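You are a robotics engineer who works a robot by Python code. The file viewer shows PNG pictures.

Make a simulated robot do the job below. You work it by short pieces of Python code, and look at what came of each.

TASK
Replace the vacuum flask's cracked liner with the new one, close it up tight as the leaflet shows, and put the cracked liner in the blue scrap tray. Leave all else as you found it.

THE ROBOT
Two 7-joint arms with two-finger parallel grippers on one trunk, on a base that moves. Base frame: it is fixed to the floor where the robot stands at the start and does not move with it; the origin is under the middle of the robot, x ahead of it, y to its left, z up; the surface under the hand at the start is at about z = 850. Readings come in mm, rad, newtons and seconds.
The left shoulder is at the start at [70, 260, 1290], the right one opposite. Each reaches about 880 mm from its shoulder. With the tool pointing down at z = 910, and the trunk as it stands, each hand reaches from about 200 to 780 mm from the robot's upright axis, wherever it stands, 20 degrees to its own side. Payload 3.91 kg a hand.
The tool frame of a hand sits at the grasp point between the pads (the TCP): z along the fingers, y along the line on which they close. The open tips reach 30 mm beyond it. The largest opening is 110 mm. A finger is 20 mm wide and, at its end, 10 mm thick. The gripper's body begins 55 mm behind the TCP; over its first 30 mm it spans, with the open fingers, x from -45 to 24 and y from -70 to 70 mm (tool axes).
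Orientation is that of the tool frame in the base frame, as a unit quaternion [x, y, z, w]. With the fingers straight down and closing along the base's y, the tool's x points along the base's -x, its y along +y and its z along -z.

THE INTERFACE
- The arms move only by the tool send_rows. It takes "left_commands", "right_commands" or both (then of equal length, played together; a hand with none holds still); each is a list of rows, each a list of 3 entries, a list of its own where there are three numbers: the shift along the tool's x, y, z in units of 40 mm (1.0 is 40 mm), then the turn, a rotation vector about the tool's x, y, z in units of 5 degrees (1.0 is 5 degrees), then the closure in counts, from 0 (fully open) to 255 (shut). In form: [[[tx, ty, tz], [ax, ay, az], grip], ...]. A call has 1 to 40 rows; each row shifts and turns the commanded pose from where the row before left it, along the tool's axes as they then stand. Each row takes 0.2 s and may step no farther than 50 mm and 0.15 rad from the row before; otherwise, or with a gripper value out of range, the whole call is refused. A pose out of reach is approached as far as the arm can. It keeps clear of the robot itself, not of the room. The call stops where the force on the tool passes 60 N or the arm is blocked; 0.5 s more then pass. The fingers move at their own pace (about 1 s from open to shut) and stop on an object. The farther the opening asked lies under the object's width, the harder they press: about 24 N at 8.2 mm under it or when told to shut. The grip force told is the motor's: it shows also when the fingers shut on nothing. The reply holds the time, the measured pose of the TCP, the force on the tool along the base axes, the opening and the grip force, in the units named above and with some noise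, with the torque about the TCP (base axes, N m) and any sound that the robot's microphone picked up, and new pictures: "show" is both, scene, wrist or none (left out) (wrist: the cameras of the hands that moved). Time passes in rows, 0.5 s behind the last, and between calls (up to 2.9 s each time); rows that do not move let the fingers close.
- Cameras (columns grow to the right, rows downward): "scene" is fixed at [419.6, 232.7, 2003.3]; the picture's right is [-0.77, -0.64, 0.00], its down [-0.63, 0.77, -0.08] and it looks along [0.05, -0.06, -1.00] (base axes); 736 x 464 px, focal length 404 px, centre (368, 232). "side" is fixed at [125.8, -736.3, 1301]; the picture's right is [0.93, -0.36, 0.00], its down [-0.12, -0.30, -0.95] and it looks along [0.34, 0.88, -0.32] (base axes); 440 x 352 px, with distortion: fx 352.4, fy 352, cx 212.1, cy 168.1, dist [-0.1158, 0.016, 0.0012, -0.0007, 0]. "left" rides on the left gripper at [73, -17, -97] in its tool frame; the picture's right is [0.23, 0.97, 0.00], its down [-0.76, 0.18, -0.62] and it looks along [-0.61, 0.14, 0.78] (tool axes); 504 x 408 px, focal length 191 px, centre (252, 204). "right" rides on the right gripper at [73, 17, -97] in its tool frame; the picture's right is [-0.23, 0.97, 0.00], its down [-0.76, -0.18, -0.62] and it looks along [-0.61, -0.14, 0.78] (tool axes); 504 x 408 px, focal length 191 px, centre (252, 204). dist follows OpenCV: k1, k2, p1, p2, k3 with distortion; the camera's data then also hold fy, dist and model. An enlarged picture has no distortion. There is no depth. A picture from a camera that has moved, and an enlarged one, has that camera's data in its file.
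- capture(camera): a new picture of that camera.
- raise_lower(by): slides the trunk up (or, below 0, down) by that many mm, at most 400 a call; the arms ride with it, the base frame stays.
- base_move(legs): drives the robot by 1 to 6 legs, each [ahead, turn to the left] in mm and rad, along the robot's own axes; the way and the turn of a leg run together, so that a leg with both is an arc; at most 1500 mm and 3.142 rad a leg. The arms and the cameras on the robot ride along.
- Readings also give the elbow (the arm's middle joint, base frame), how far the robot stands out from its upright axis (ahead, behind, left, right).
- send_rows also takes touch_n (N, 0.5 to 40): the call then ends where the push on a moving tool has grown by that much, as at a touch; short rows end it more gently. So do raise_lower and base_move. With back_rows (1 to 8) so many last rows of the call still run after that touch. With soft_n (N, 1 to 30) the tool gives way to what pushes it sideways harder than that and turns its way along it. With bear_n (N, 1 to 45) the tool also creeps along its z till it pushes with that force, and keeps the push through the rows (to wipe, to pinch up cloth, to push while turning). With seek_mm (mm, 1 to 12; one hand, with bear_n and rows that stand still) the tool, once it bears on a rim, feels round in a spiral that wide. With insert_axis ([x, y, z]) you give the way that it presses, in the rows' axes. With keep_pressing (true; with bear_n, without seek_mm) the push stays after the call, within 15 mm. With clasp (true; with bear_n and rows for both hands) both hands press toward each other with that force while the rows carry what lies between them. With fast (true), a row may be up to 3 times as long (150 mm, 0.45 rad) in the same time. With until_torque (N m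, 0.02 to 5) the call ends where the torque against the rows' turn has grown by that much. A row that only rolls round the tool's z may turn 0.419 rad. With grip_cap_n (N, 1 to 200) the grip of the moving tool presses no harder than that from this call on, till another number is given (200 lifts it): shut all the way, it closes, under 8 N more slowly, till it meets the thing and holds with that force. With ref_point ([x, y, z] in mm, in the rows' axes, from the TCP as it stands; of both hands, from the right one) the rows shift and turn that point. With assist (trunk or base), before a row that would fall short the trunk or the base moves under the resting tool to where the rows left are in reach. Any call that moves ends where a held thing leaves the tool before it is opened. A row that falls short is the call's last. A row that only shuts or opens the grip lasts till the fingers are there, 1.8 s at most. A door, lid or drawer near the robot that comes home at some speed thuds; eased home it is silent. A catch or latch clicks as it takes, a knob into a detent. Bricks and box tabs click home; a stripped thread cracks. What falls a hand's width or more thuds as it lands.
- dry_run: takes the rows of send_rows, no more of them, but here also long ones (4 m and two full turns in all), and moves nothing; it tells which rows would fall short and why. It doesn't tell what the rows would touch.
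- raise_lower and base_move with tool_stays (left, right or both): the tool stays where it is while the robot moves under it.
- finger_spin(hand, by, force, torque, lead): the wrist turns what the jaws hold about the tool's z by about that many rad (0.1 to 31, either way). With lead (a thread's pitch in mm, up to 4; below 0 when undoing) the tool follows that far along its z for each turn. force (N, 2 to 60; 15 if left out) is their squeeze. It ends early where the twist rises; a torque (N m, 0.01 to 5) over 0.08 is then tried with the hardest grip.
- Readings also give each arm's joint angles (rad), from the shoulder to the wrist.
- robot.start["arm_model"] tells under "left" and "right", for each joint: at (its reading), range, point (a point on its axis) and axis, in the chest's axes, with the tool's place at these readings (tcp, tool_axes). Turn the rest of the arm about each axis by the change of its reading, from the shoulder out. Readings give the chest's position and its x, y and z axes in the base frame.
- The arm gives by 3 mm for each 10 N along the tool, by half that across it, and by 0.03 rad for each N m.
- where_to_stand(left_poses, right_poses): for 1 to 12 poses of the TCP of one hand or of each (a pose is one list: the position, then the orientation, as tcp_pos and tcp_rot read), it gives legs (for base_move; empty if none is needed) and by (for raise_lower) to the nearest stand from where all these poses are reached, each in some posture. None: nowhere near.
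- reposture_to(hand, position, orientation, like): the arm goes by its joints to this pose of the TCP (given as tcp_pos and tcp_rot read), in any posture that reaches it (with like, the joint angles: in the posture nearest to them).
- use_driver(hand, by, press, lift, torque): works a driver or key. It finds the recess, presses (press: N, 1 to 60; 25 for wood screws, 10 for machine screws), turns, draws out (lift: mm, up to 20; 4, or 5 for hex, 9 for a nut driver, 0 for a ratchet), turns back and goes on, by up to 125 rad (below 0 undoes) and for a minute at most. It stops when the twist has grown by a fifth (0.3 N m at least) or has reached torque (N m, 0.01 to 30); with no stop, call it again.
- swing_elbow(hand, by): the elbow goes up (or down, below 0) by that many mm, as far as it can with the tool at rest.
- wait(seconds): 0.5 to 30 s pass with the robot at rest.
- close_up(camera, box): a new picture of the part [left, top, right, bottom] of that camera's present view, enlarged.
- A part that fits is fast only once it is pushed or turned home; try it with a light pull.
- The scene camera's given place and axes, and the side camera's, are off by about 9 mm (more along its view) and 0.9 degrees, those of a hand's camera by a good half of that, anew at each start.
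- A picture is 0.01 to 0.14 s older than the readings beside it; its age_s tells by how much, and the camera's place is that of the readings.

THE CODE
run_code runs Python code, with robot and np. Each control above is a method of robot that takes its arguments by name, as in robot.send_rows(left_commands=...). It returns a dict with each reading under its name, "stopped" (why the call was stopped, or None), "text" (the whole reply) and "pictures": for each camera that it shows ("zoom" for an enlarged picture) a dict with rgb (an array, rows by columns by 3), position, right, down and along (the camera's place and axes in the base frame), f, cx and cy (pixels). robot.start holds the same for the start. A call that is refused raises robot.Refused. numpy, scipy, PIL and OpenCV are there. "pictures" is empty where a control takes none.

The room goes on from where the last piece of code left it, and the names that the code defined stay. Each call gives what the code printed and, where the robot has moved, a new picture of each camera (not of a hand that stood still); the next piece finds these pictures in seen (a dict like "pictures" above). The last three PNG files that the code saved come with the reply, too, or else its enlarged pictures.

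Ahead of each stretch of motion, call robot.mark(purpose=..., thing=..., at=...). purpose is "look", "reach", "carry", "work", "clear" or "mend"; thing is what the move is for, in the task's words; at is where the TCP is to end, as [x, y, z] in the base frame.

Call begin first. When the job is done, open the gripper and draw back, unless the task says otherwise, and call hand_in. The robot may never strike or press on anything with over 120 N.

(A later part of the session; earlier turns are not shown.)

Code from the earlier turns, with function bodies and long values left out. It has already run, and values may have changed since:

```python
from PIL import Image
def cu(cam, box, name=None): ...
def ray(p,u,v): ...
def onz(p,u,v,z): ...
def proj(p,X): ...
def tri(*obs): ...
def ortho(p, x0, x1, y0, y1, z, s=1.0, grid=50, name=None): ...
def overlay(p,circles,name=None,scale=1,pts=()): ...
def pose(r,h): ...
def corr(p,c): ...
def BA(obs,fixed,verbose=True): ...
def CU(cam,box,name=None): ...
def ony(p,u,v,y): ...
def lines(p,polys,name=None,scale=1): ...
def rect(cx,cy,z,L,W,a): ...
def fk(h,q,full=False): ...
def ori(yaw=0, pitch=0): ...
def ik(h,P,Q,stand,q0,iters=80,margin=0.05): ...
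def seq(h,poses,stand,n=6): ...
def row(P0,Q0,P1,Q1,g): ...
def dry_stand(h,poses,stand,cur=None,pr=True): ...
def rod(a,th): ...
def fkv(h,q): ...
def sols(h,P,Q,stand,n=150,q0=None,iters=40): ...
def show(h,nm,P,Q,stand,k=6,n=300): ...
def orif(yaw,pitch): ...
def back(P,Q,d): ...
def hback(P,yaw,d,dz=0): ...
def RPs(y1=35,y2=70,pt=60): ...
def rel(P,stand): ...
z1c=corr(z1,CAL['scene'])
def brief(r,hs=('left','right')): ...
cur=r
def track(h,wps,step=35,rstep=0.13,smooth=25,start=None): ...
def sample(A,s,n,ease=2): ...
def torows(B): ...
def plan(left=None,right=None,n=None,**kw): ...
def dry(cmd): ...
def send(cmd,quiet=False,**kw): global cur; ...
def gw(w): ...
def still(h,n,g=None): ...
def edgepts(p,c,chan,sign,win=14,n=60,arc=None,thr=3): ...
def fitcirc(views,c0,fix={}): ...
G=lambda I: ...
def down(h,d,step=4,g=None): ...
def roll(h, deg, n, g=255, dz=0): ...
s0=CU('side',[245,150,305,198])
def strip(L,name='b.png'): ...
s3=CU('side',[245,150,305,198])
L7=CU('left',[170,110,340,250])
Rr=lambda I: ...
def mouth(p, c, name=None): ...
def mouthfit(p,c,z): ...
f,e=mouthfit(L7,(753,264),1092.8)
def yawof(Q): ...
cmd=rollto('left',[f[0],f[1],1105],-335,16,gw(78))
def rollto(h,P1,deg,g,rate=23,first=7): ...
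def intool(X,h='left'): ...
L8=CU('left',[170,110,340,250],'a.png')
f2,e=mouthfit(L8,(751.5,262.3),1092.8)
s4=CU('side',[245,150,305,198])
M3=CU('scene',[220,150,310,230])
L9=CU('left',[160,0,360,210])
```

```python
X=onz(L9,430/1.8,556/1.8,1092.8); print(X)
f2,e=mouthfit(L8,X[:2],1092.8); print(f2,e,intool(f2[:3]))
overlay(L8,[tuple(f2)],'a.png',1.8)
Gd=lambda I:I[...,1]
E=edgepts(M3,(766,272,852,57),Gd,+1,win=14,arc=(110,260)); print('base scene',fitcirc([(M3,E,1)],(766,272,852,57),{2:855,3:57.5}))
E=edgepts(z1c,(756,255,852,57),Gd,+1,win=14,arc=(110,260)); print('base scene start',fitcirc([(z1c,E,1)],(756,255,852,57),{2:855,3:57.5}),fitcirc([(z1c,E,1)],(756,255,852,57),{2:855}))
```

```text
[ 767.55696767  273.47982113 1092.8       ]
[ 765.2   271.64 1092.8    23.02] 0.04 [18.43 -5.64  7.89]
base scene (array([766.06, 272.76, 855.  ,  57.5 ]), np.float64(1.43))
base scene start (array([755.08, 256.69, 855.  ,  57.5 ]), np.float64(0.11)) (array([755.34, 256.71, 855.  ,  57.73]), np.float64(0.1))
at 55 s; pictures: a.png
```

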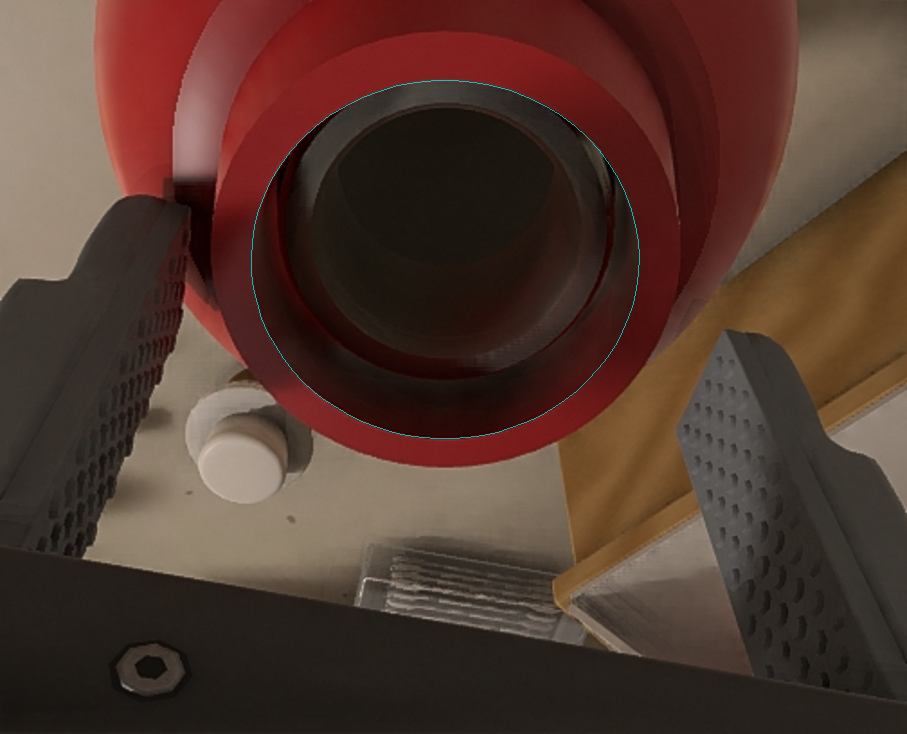

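```python
print(cur['chest position'])
P,Q=pose(cur,'left')
cmd,B=plan(left=[([751,259,1124],ori(200),gw(92)),([757,265,1134],ori(150),gw(92)),([765.2,271.6,1134],ori(75),gw(88)),([765.2,271.6,1122],ori(50),gw(84))],step=30,rstep=0.145,smooth=6)
print(B['left'][:,:3].round()[::3])
if dry(cmd):
    robot.mark(purpose='mend',thing="the flask's shell (dragged 20 mm; centre on it)",at=[765.2,271.6,1105])
    r=send(cmd); print(cur['chest position'])
    L8=CU('left',[170,90,340,230]); f2,e=mouthfit(L8,(765.2,271.6),1092.8); print(f2,e,intool(f2[:3])); overlay(L8,[tuple(f2)],'a.png',1.5)
```

```text
[130.2, 158.9, 1411.9]
[[ 751.  259. 1101.]
 [ 752.  260. 1126.]
 [ 755.  263. 1131.]
 [ 758.  266. 1134.]
 [ 761.  268. 1134.]
 [ 763.  270. 1134.]
 [ 765.  272. 1130.]
 [ 765.  272. 1122.]]
dry 21 rows: every row is in reach
t 59.8 stopped None
  left [ 766.8  273.2 1120. ] z [-0.001 -0.007 -1.   ] yaw 49.9 F [-0.3, -0.3, 0.0] M [-0.02, 0.0, -0.01] w 85.4 gf 0.0 q [ 1.8  -0.09 -2.39  1.04 -0.89  0.6  -2.65]
  EXTRA ["left joints allow a turn about the tool's z of: [0.524, -6.109]"]
[131.0, 160.4, 1415.4]
[ 764.34  273.56 1092.8    22.91] 0.03 [ 1.14  2.22 27.2 ]
at 60 s; pictures: scene, left, side, a.png
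```

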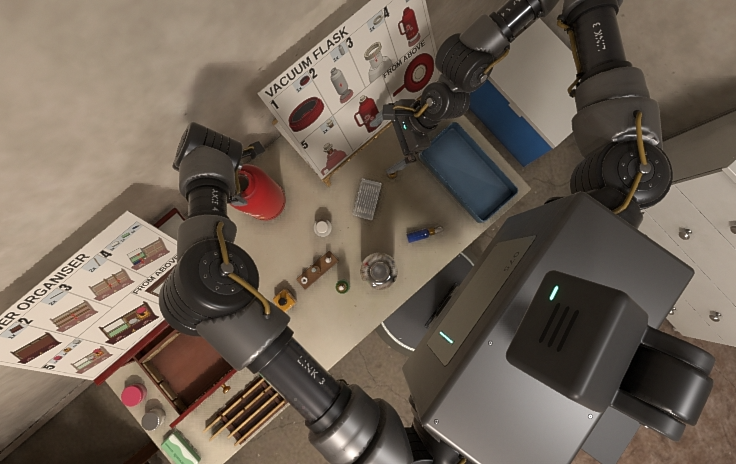

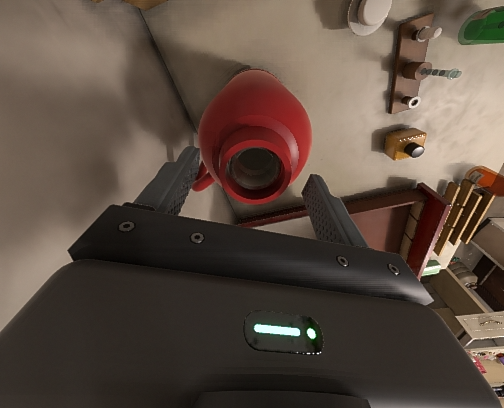

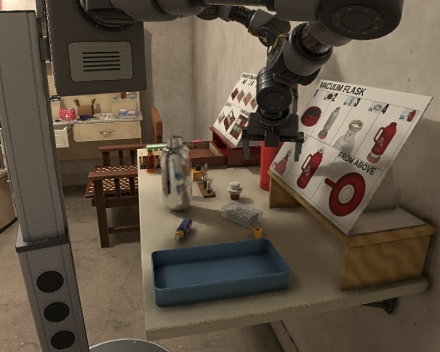

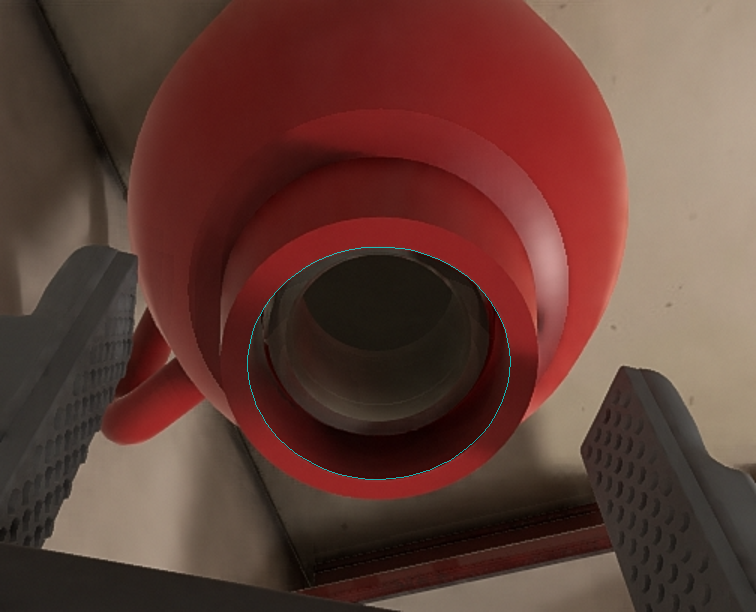

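```python
cmd,B=plan(left=[([764.6,273.2,1105.5],ori(48),gw(74))],step=10,smooth=0)
cmd['left_commands']+= [[[0,0,0],[0,0,0],255]]*2
r=send(cmd)
robot.mark(purpose='mend',thing='vacuum flask (back from the wall)',at=[742,260,1106])
P,Q=pose(cur,'left')
cmd,B=plan(left=[(P+[0,0,7],ori(48)),([742,260,P[2]+7],ori(48))],step=8,smooth=2)
cmd['left_commands']+= [[[0,0,0],[0,0,0],255]]*3
r=send(cmd)
s5=CU('side',[245,150,305,198]); strip([s0,s4,s5])
```

```text
t 62.2 stopped None
  left [ 765.1  271.8 1105.6] z [-0.001  0.002 -1.   ] yaw 48.1 F [0.7, -0.1, 0.9] M [0.04, 0.02, -0.01] w 60.7 gf 24.1 q [ 1.77 -0.1  -2.41  1.03 -0.88  0.59 -2.67]
  EXTRA ["left joints allow a turn about the tool's z of: [0.349, -6.109]"]
t 64.8 stopped None
  left [ 740.6  259.9 1113. ] z [-0.003  0.001 -1.   ] yaw 48.1 F [-0.4, 0.5, -5.5] M [-0.02, 0.03, 0.0] w 60.7 gf 24.0 q [ 1.82 -0.08 -2.35  1.18 -0.89  0.51 -2.59]
  EXTRA ["left joints allow a turn about the tool's z of: [0.524, -5.934]"]
at 65 s; pictures: scene, left, side, b.png
```

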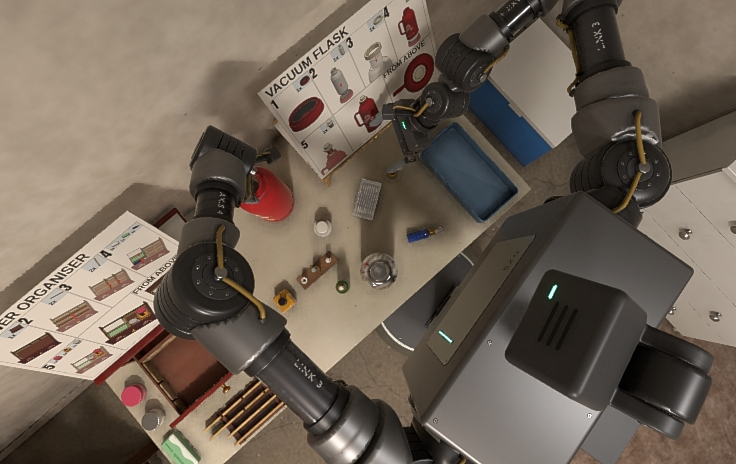

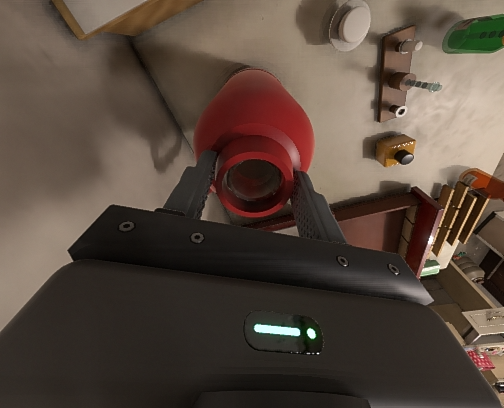

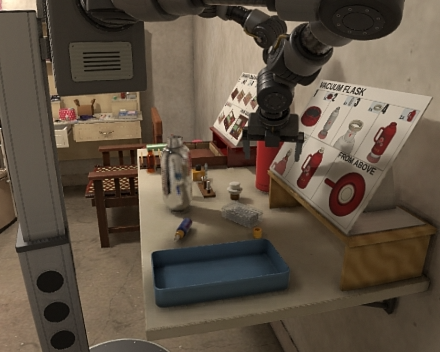

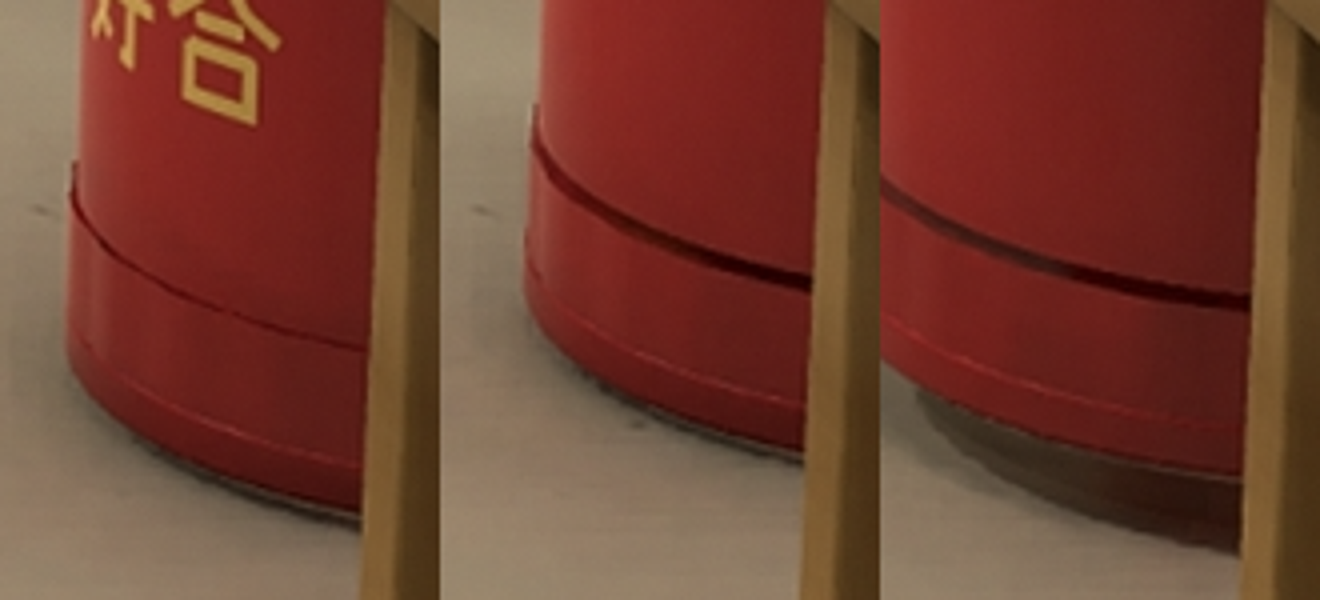

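```python
r=send(down('left',10,2.5),touch_n=7)
robot.mark(purpose='work',thing="the flask's shell (unscrew)",at=[741,260,1109])
cmd=still('left',2); cmd['left_commands']+=roll('left',10,1)['left_commands']+roll('left',300,17)['left_commands']+roll('left',10,1)['left_commands']
r=send(cmd,bear_n=14,until_torque=0.6); print(cur['chest position'])
SB=[238,150,298,198]
s6=CU('side',SB,'b.png')
L8=CU('left',[170,90,340,230],'a.png')
```

```text
t 66.6 stopped stopped in row 4 (left hand): the force on the tool changed by as much as was asked; the commanded pose now lies on the row's line, as far along as the tool got
  left [ 742.   259.1 1106.5] z [-0.003  0.001 -1.   ] yaw 48.1 F [0.1, 0.9, -3.9] M [0.02, -0.01, -0.02] w 60.7 gf 24.1 q [ 1.8  -0.08 -2.36  1.17 -0.89  0.5  -2.6 ]
  EXTRA ["left joints allow a turn about the tool's z of: [0.524, -5.934]", "stopped in row 4 (left hand): the force on the tool changed by as much as was asked; the commanded pose now lies on the row's line, as far along as the tool got"]
t 71.3 stopped None
  left [ 740.9  259.6 1108.9] z [ 0.006  0.    -1.   ] yaw 7.7 F [-0.4, -1.2, 10.0] M [0.14, 0.0, -0.14] w 60.7 gf 24.0 q [ 1.52  0.   -1.64  0.91 -1.48  0.    2.56]
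  EXTRA ["left joints allow a turn about the tool's z of: [6.109, -0.349]"]
[129.6, 159.3, 1414.8]
at 71 s; pictures: scene, left, side, b.png, a.png
```

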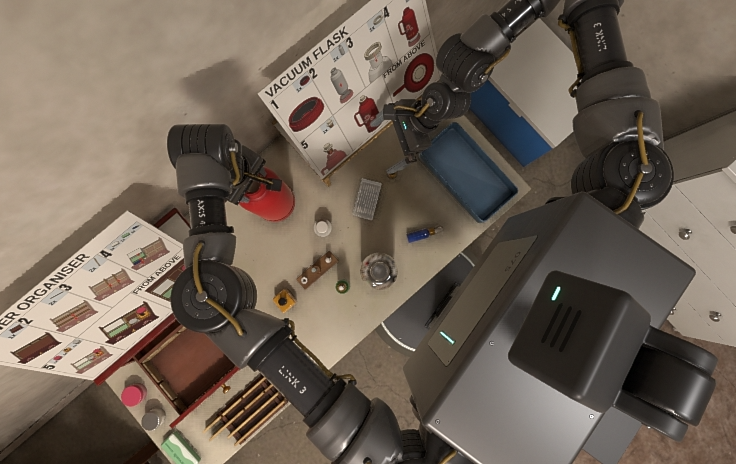

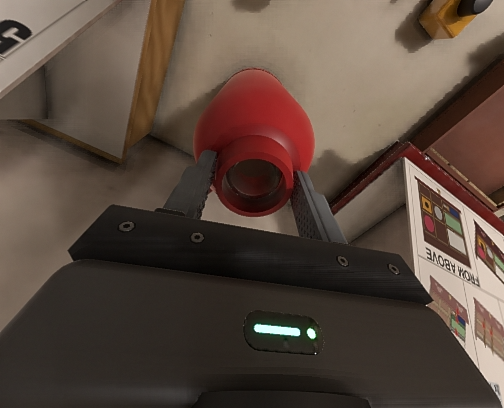

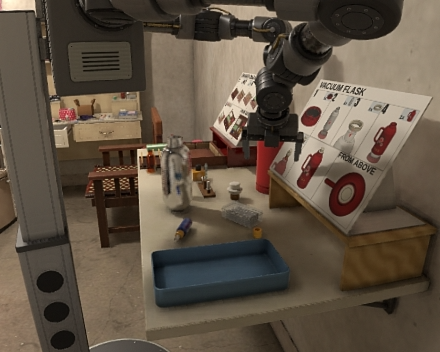

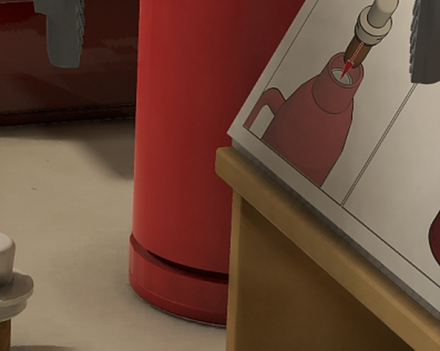

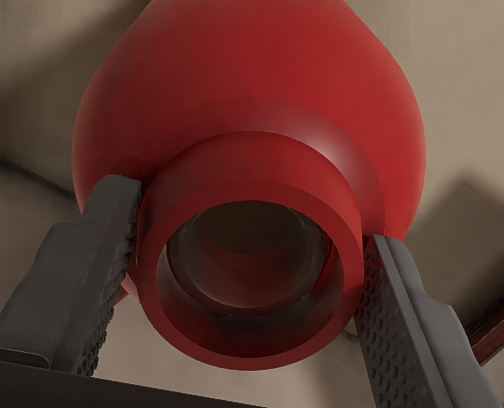

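```python
cmd=down('left',-6,2); cmd['left_commands']+=still('left',4)['left_commands']
r=send(cmd); print(cur['chest position'])
s7=CU('side',SB)
def strip(L,name='b.png'): Image.fromarray(np.concatenate([s['rgb'][190:340,120:240] for s in L],1)).resize((120*4*len(L),600),Image.BICUBIC).save(name)
strip([s6,s7])
```

```text
t 72.8 stopped None
  left [ 740.7  259.7 1109.1] z [ 0.002  0.    -1.   ] yaw 8.3 F [-0.2, -0.1, -1.5] M [-0.03, -0.02, 0.0] w 60.7 gf 23.6 q [ 1.56  0.   -1.74  0.95 -1.42  0.08  2.62]
  EXTRA ["left joints allow a turn about the tool's z of: [6.109, -0.349]"]
[131.1, 159.8, 1419.4]
at 73 s; pictures: scene, side, b.png
```

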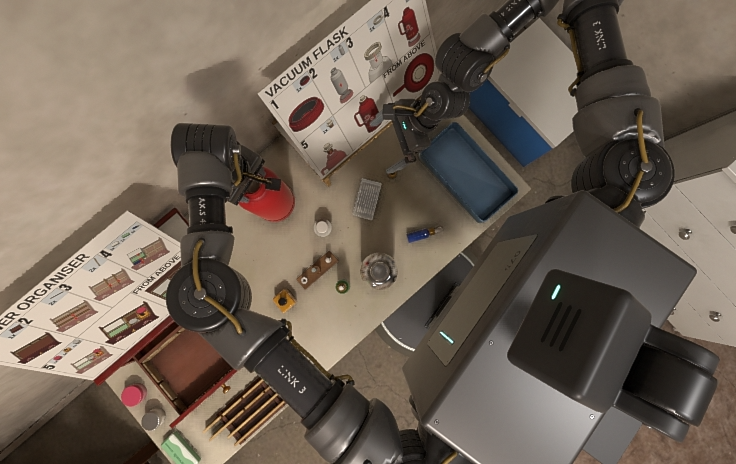

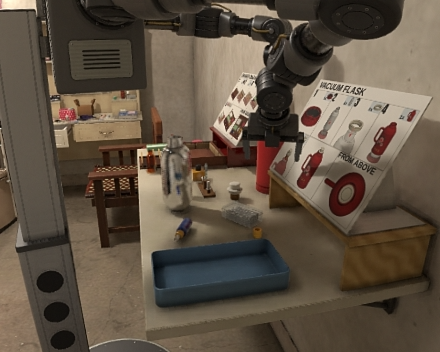

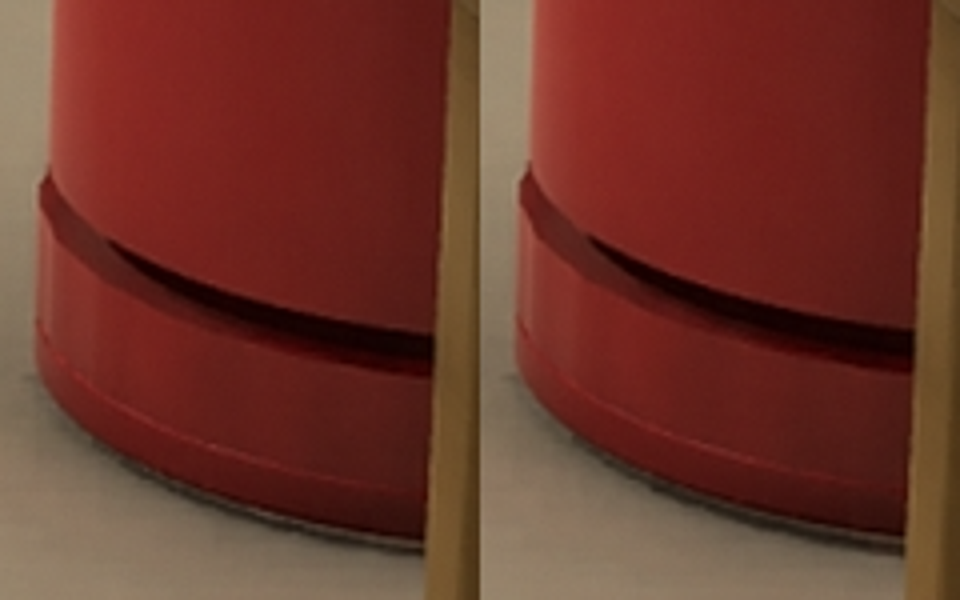

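```python
cmd=down('left',-4.5,1.5); cmd['left_commands']+=still('left',4)['left_commands']
r=send(cmd); print(cur['chest position'])
s8=CU('side',SB); strip([s7,s8])
```

```text
t 74.3 stopped None
  left [ 741.8  259.2 1111.6] z [ 0.002  0.    -1.   ] yaw 8.3 F [0.4, 0.0, -6.1] M [0.05, 0.03, 0.0] w 60.7 gf 23.9 q [ 1.62  0.   -1.85  1.   -1.36  0.19  2.68]
  EXTRA ["left joints allow a turn about the tool's z of: [6.109, -0.349]"]
[130.7, 160.1, 1410.6]
at 74 s; pictures: scene, left, side, b.png
```

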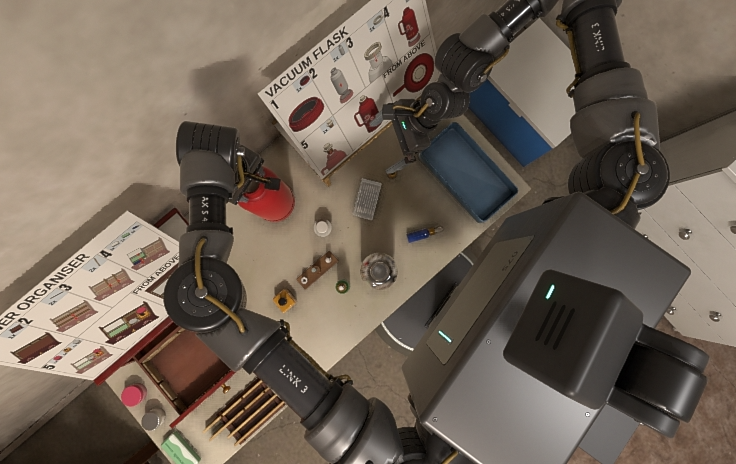

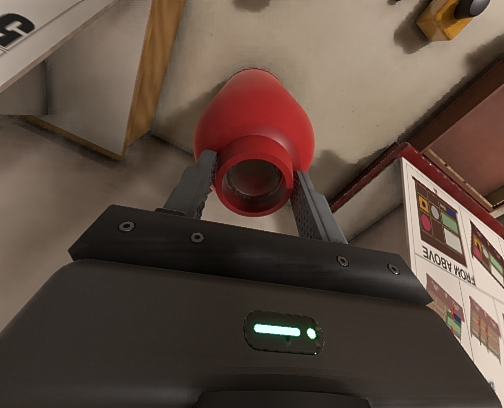

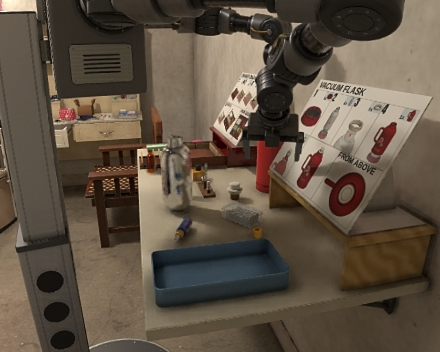

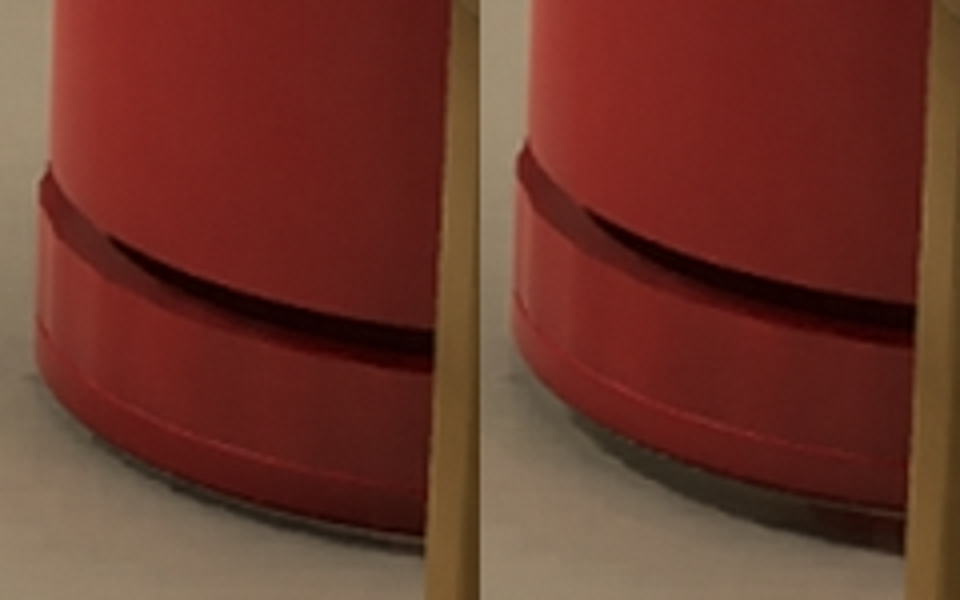

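```python
cmd=down('left',4.5,2.3); cmd['left_commands']+=[[[0,0,0],[0,0,0],gw(88)]]
r=send(cmd)
P,Q=pose(cur,'left')
cmd=rollto('left',[P[0],P[1],1122],-325,gw(88),first=4)
r=send(cmd); print(cur['chest position'])
L8=CU('left',[170,90,340,230]); f2,e=mouthfit(L8,(741,260),1096); print(f2,e,intool(f2[:3])); overlay(L8,[tuple(f2)],'a.png',1.5)
```

```text
t 75.4 stopped None
  left [ 741.1  259.2 1109.2] z [ 0.002  0.002 -1.   ] yaw 8.3 F [-0.2, 0.2, -1.1] M [-0.05, 0.0, 0.0] w 87.4 gf 0.0 q [ 1.61  0.   -1.87  1.   -1.34  0.19  2.68]
  EXTRA ["left joints allow a turn about the tool's z of: [6.109, -0.349]"]
t 79.1 stopped None
  left [ 740.6  259.5 1122.2] z [-0.004 -0.001 -1.   ] yaw 42.9 F [-0.4, -0.5, -0.3] M [0.04, -0.02, -0.01] w 87.4 gf 0.1 q [ 1.83 -0.08 -2.34  1.18 -0.9   0.52 -2.69]
  EXTRA ["left joints allow a turn about the tool's z of: [0.349, -5.934]"]
[130.5, 160.6, 1414.9]
[ 742.2   260.98 1096.     23.02] 0.04 [-2.28 -0.04 26.19]
at 79 s; pictures: scene, left, side, a.png
```

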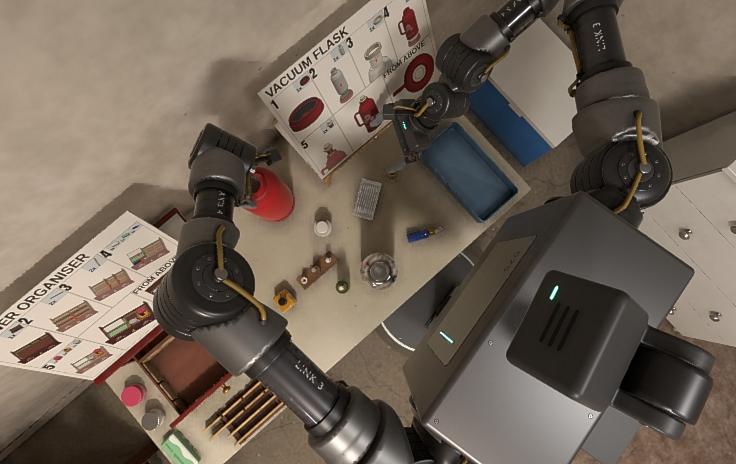

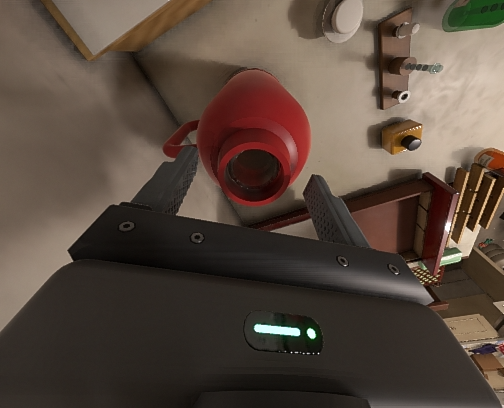

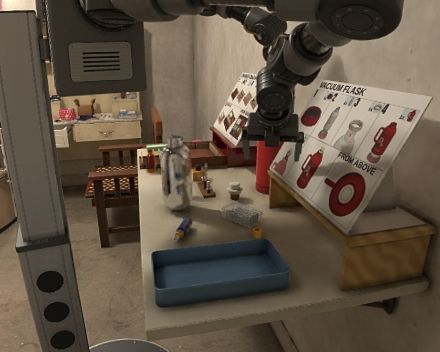

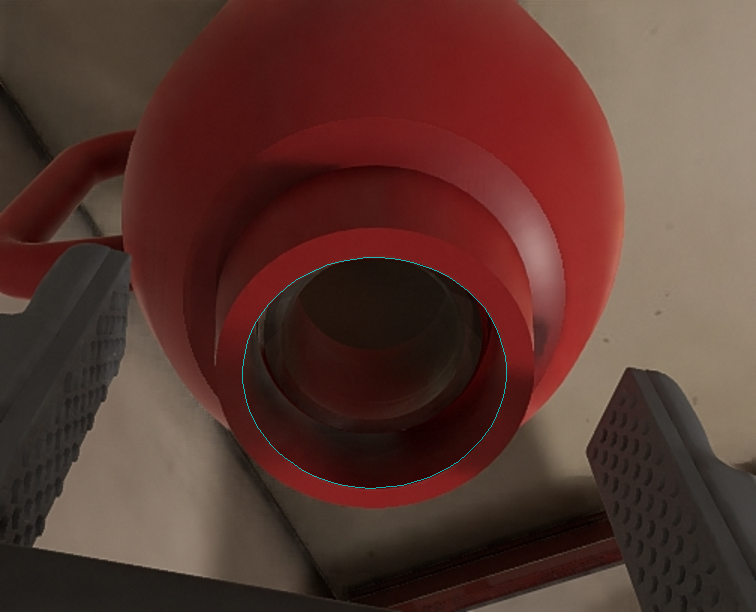

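```python
cmd,B=plan(left=[([741.8,260.6,1109.5],ori(43),gw(72))],step=10,smooth=0)
cmd['left_commands']+= [[[0,0,0],[0,0,0],255]]*2
r=send(cmd)
cmd=still('left',2); cmd['left_commands']+=roll('left',10,1)['left_commands']+roll('left',300,17)['left_commands']+roll('left',10,1)['left_commands']
r=send(cmd,bear_n=12,until_torque=0.6); print(cur['chest position'])
s9=CU('side',SB); strip([s7,s9])
L8=CU('left',[170,90,340,230],'a.png')
```

```text
t 81.0 stopped None
  left [ 741.4  259.8 1109.3] z [-0.001 -0.003 -1.   ] yaw 43.2 F [1.7, -1.6, 0.0] M [-0.04, -0.05, 0.01] w 60.2 gf 24.3 q [ 1.8  -0.07 -2.35  1.17 -0.89  0.51 -2.69]
  EXTRA ["left joints allow a turn about the tool's z of: [0.349, -5.934]"]
t 85.9 stopped None
  left [ 740.1  260.9 1111.6] z [ 0.006  0.    -1.   ] yaw 2.9 F [0.5, -0.1, 12.0] M [0.19, -0.06, -0.15] w 60.2 gf 24.5 q [ 1.53  0.   -1.65  0.92 -1.48  0.01  2.48]
  EXTRA ["left joints allow a turn about the tool's z of: [5.934, -0.524]"]
[128.5, 160.4, 1414.0]
at 86 s; pictures: scene, left, side, b.png, a.png
```

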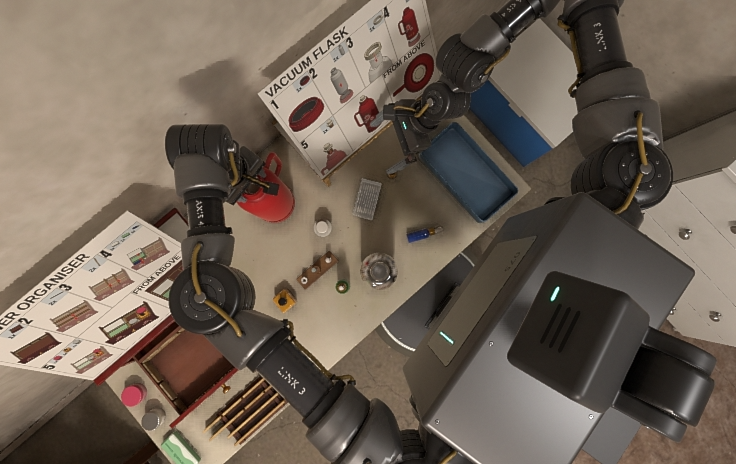

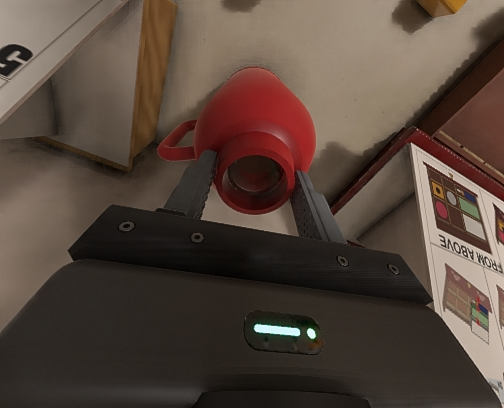

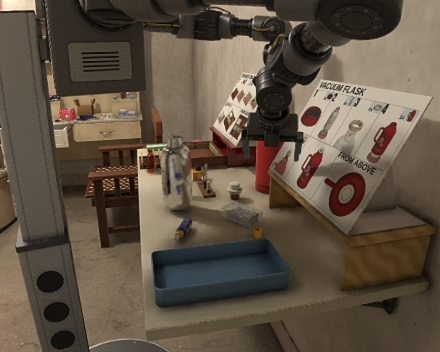

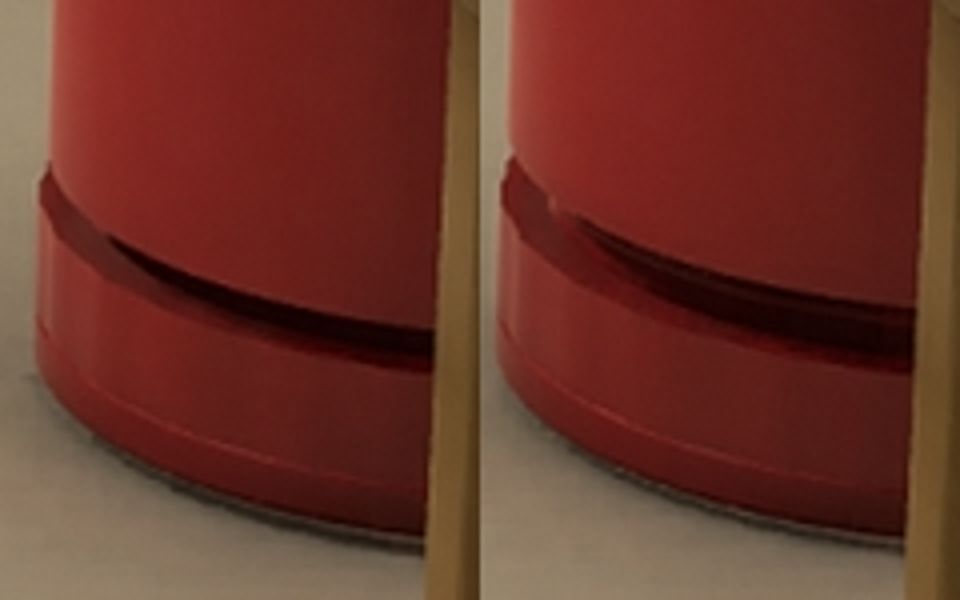

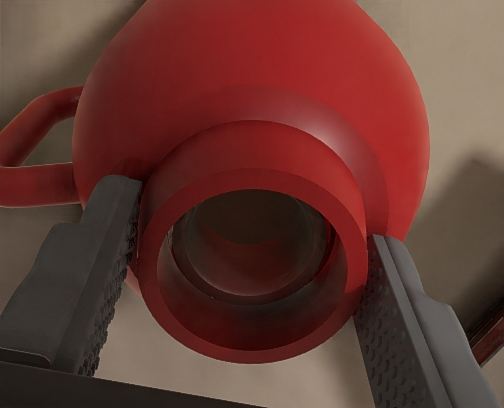

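```python
cmd=down('left',-10.5,2.1); cmd['left_commands']+=still('left',4)['left_commands']
r=send(cmd); print(cur['chest position'])
s10=CU('side',SB); strip([s9,s10])
```

```text
t 87.7 stopped None
  left [ 742.8  260.4 1116.7] z [ 0.    -0.002 -1.   ] yaw 3.1 F [-0.1, -0.4, -2.9] M [0.01, -0.01, -0.01] w 60.2 gf 24.0 q [ 1.63  0.   -1.81  1.   -1.4   0.18  2.57]
  EXTRA ["left joints allow a turn about the tool's z of: [6.109, -0.349]"]
[130.1, 159.8, 1399.4]
at 88 s; pictures: scene, left, side, b.png
```

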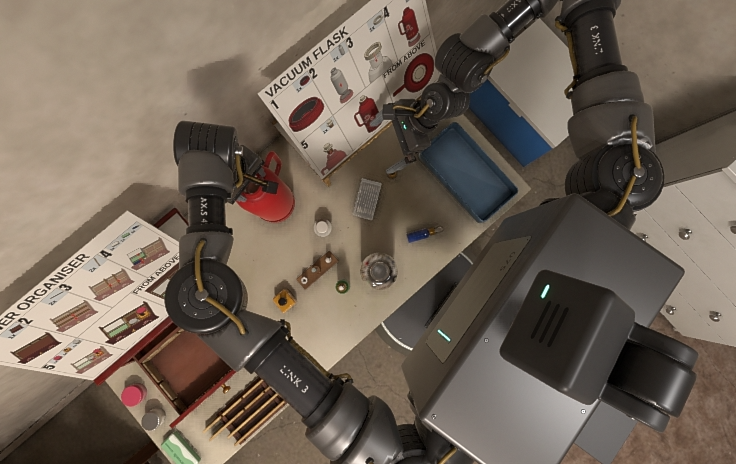

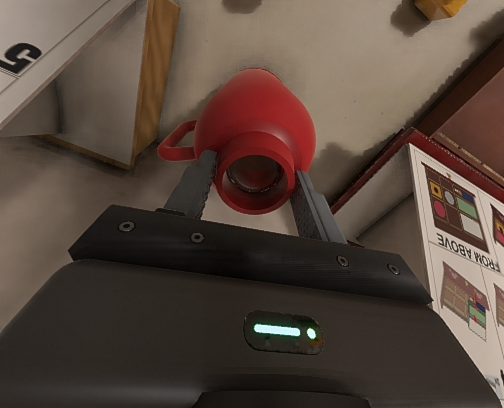

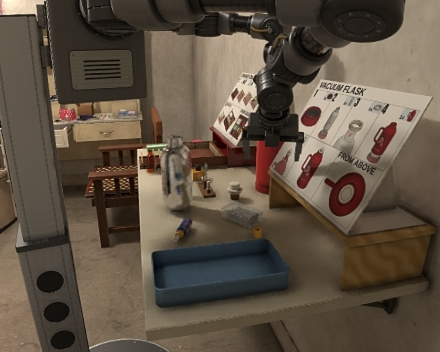

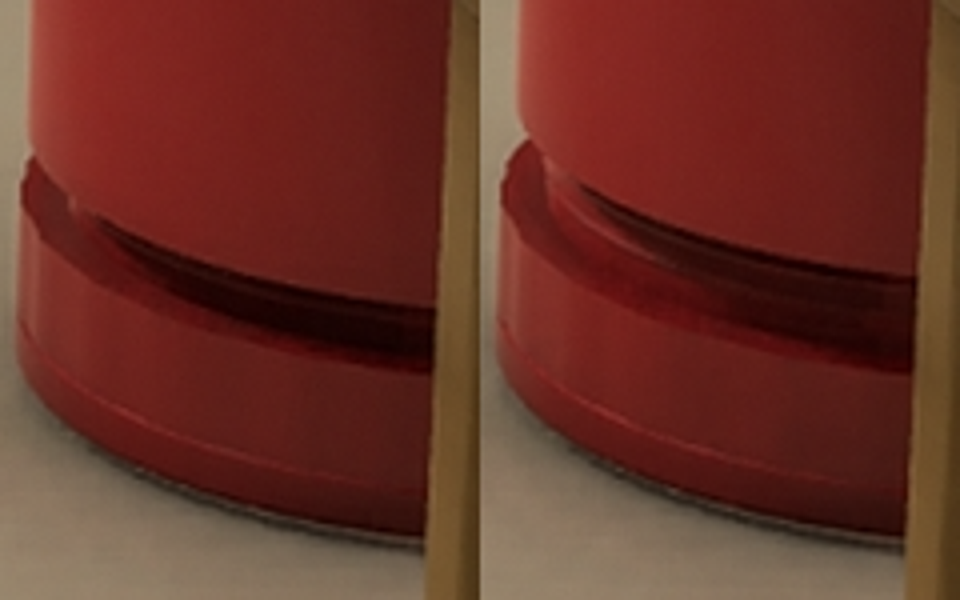

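```python
SH_P,SH_Q=pose(cur,'left')
SHfit=CU('left',[170,90,340,230]); fS,e=mouthfit(SHfit,(742,260),1103); print(fS,e,intool(fS[:3])); SH_in=intool(fS[:3])
BX,BY=741.5,260.3
cmd,B=plan(left=[([BX,BY,1338],ori(3))],step=15,smooth=0)
if dry(cmd):
    robot.mark(purpose='carry',thing="the flask's shell",at=[665,392,1082])
    r=send(cmd); print(cur['chest position'])
    s11=CU('side',[225,85,345,200],'b.png')
```

```text
[ 740.94  260.64 1103.     22.97] 0.04 [ 1.84  0.37 13.7 ]
dry 17 rows: every row is in reach
t 92.3 stopped None
  left [ 738.8  261.4 1336.8] z [ 0.006  0.002 -1.   ] yaw 3.1 F [0.0, -1.5, -2.3] M [0.01, 0.01, 0.03] w 60.2 gf 24.1 q [ 2.17 -0.11 -2.24  1.01 -1.29  0.88  2.61]
  EXTRA ["left joints allow a turn about the tool's z of: [5.934, -0.524]"]
[130.0, 159.8, 1399.1]
at 92 s; pictures: scene, left, side, b.png
```

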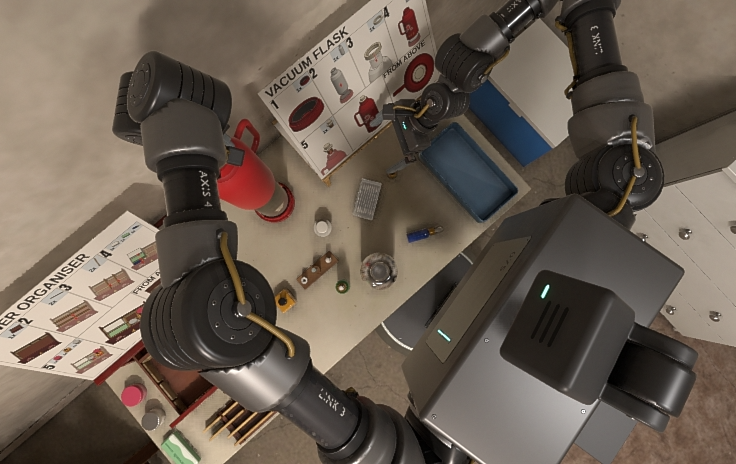

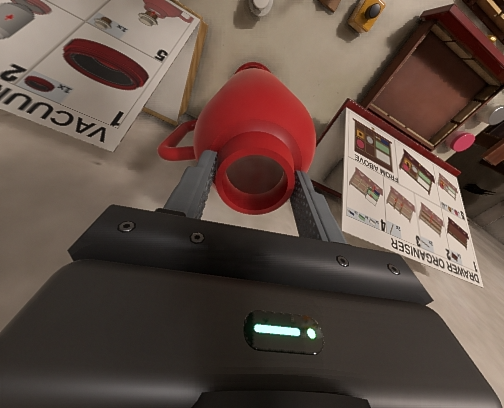

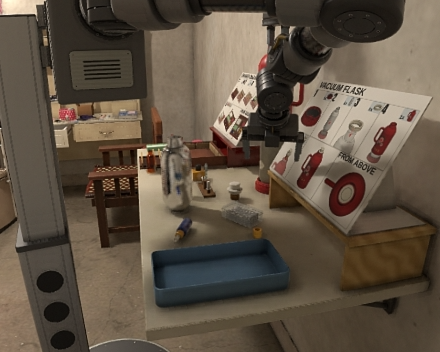

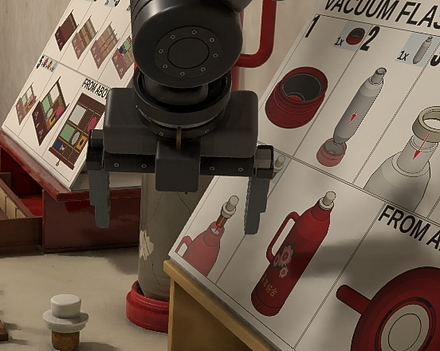

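```python
L8=CU('left',[200,130,310,220],'c.png')
HX,HY=665,392
cmd,B=plan(left=[([700,330,1338],ori(-45)),([HX,HY,1325],ori(-92)),([HX,HY,1100],ori(-92))],step=28,rstep=0.13,smooth=14)
print(B['left'][:,:3].round())
if dry(cmd):
    r=send(cmd); print(cur['chest position'])
    M4=CU('scene',[210,150,320,260],'a.png'); s12=CU('side',[200,120,300,200],'b.png')
```

```text
[[ 739.  261. 1337.]
 [ 737.  265. 1337.]
 [ 733.  272. 1337.]
 [ 727.  282. 1337.]
 [ 721.  292. 1337.]
 [ 715.  303. 1338.]
 [ 710.  313. 1338.]
 [ 704.  323. 1338.]
 [ 698.  333. 1337.]
 [ 693.  343. 1335.]
 [ 687.  353. 1333.]
 [ 682.  362. 1331.]
 [ 676.  372. 1329.]
 [ 671.  381. 1327.]
 [ 666.  391. 1318.]
 [ 665.  392. 1291.]
 [ 665.  392. 1263.]
 [ 665.  392. 1236.]
 [ 665.  392. 1209.]
 [ 665.  392. 1182.]
 [ 665.  392. 1154.]
 [ 665.  392. 1127.]
 [ 665.  392. 1109.]
 [ 665.  392. 1100.]]
dry 23 rows: every row is in reach
t 97.3 stopped None
  left [ 665.1  391.1 1100.7] z [-0.003  0.    -1.   ] yaw -91.5 F [-0.2, -0.3, -1.7] M [0.03, -0.05, -0.02] w 60.2 gf 24.1 q [ 1.85  0.36 -2.22  1.68 -1.    0.21  1.21]
  EXTRA ["left joints allow a turn about the tool's z of: [4.363, -1.92]"]
[130.1, 160.0, 1399.1]
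at 97 s; pictures: scene, left, side, c.png, a.png, b.png
```

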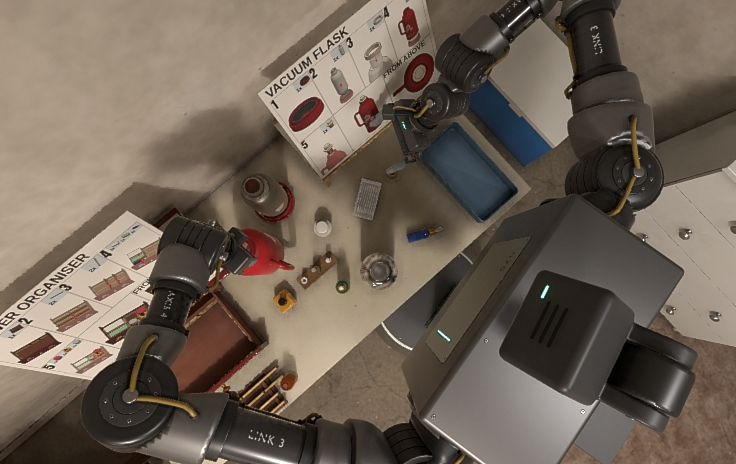

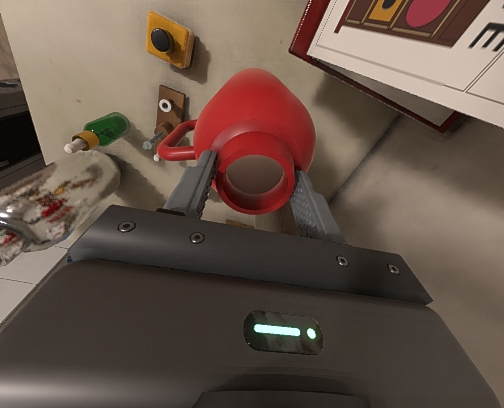

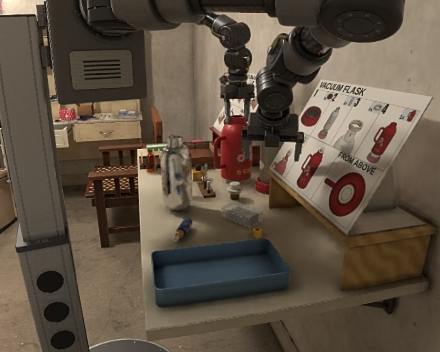

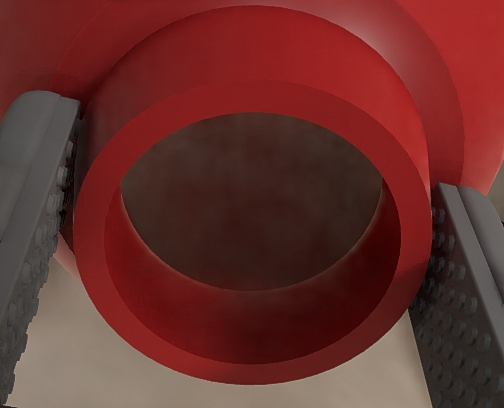

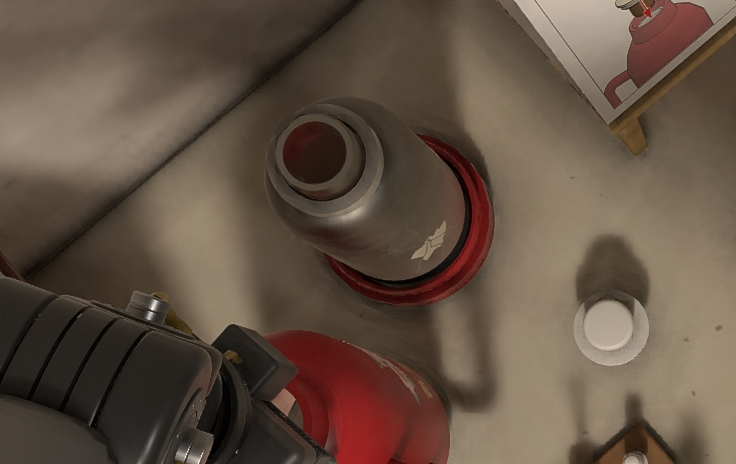

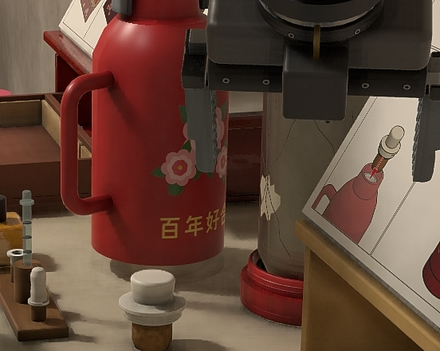

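```python
r=send(down('left',24,3),touch_n=4)
M5=CU('scene',[228,160,290,215],'a.png')
L8=CU('left',[170,90,340,230]); P,Q=pose(cur,'left'); fS2,e=mouthfit(L8,(HX,HY),P[2]-13.7); print(fS2,e,intool(fS2[:3]))
```

```text
t 99.6 stopped stopped in row 8 (left hand): the force on the tool changed by as much as was asked; the commanded pose now lies on the row's line, as far along as the tool got
  left [ 666.9  391.4 1081.9] z [-0.003  0.    -1.   ] yaw -91.5 F [0.0, -0.3, -2.3] M [-0.01, -0.01, 0.0] w 60.2 gf 24.3 q [ 1.81  0.35 -2.22  1.66 -0.99  0.18  1.2 ]
  EXTRA ["left joints allow a turn about the tool's z of: [4.189, -1.92]", "stopped in row 8 (left hand): the force on the tool changed by as much as was asked; the commanded pose now lies on the row's line, as far along as the tool got"]
[ 666.58  389.07 1068.2    23.23] 0.06 [-2.34 -0.22 13.7 ]
at 100 s; pictures: scene, left, side, a.png
```

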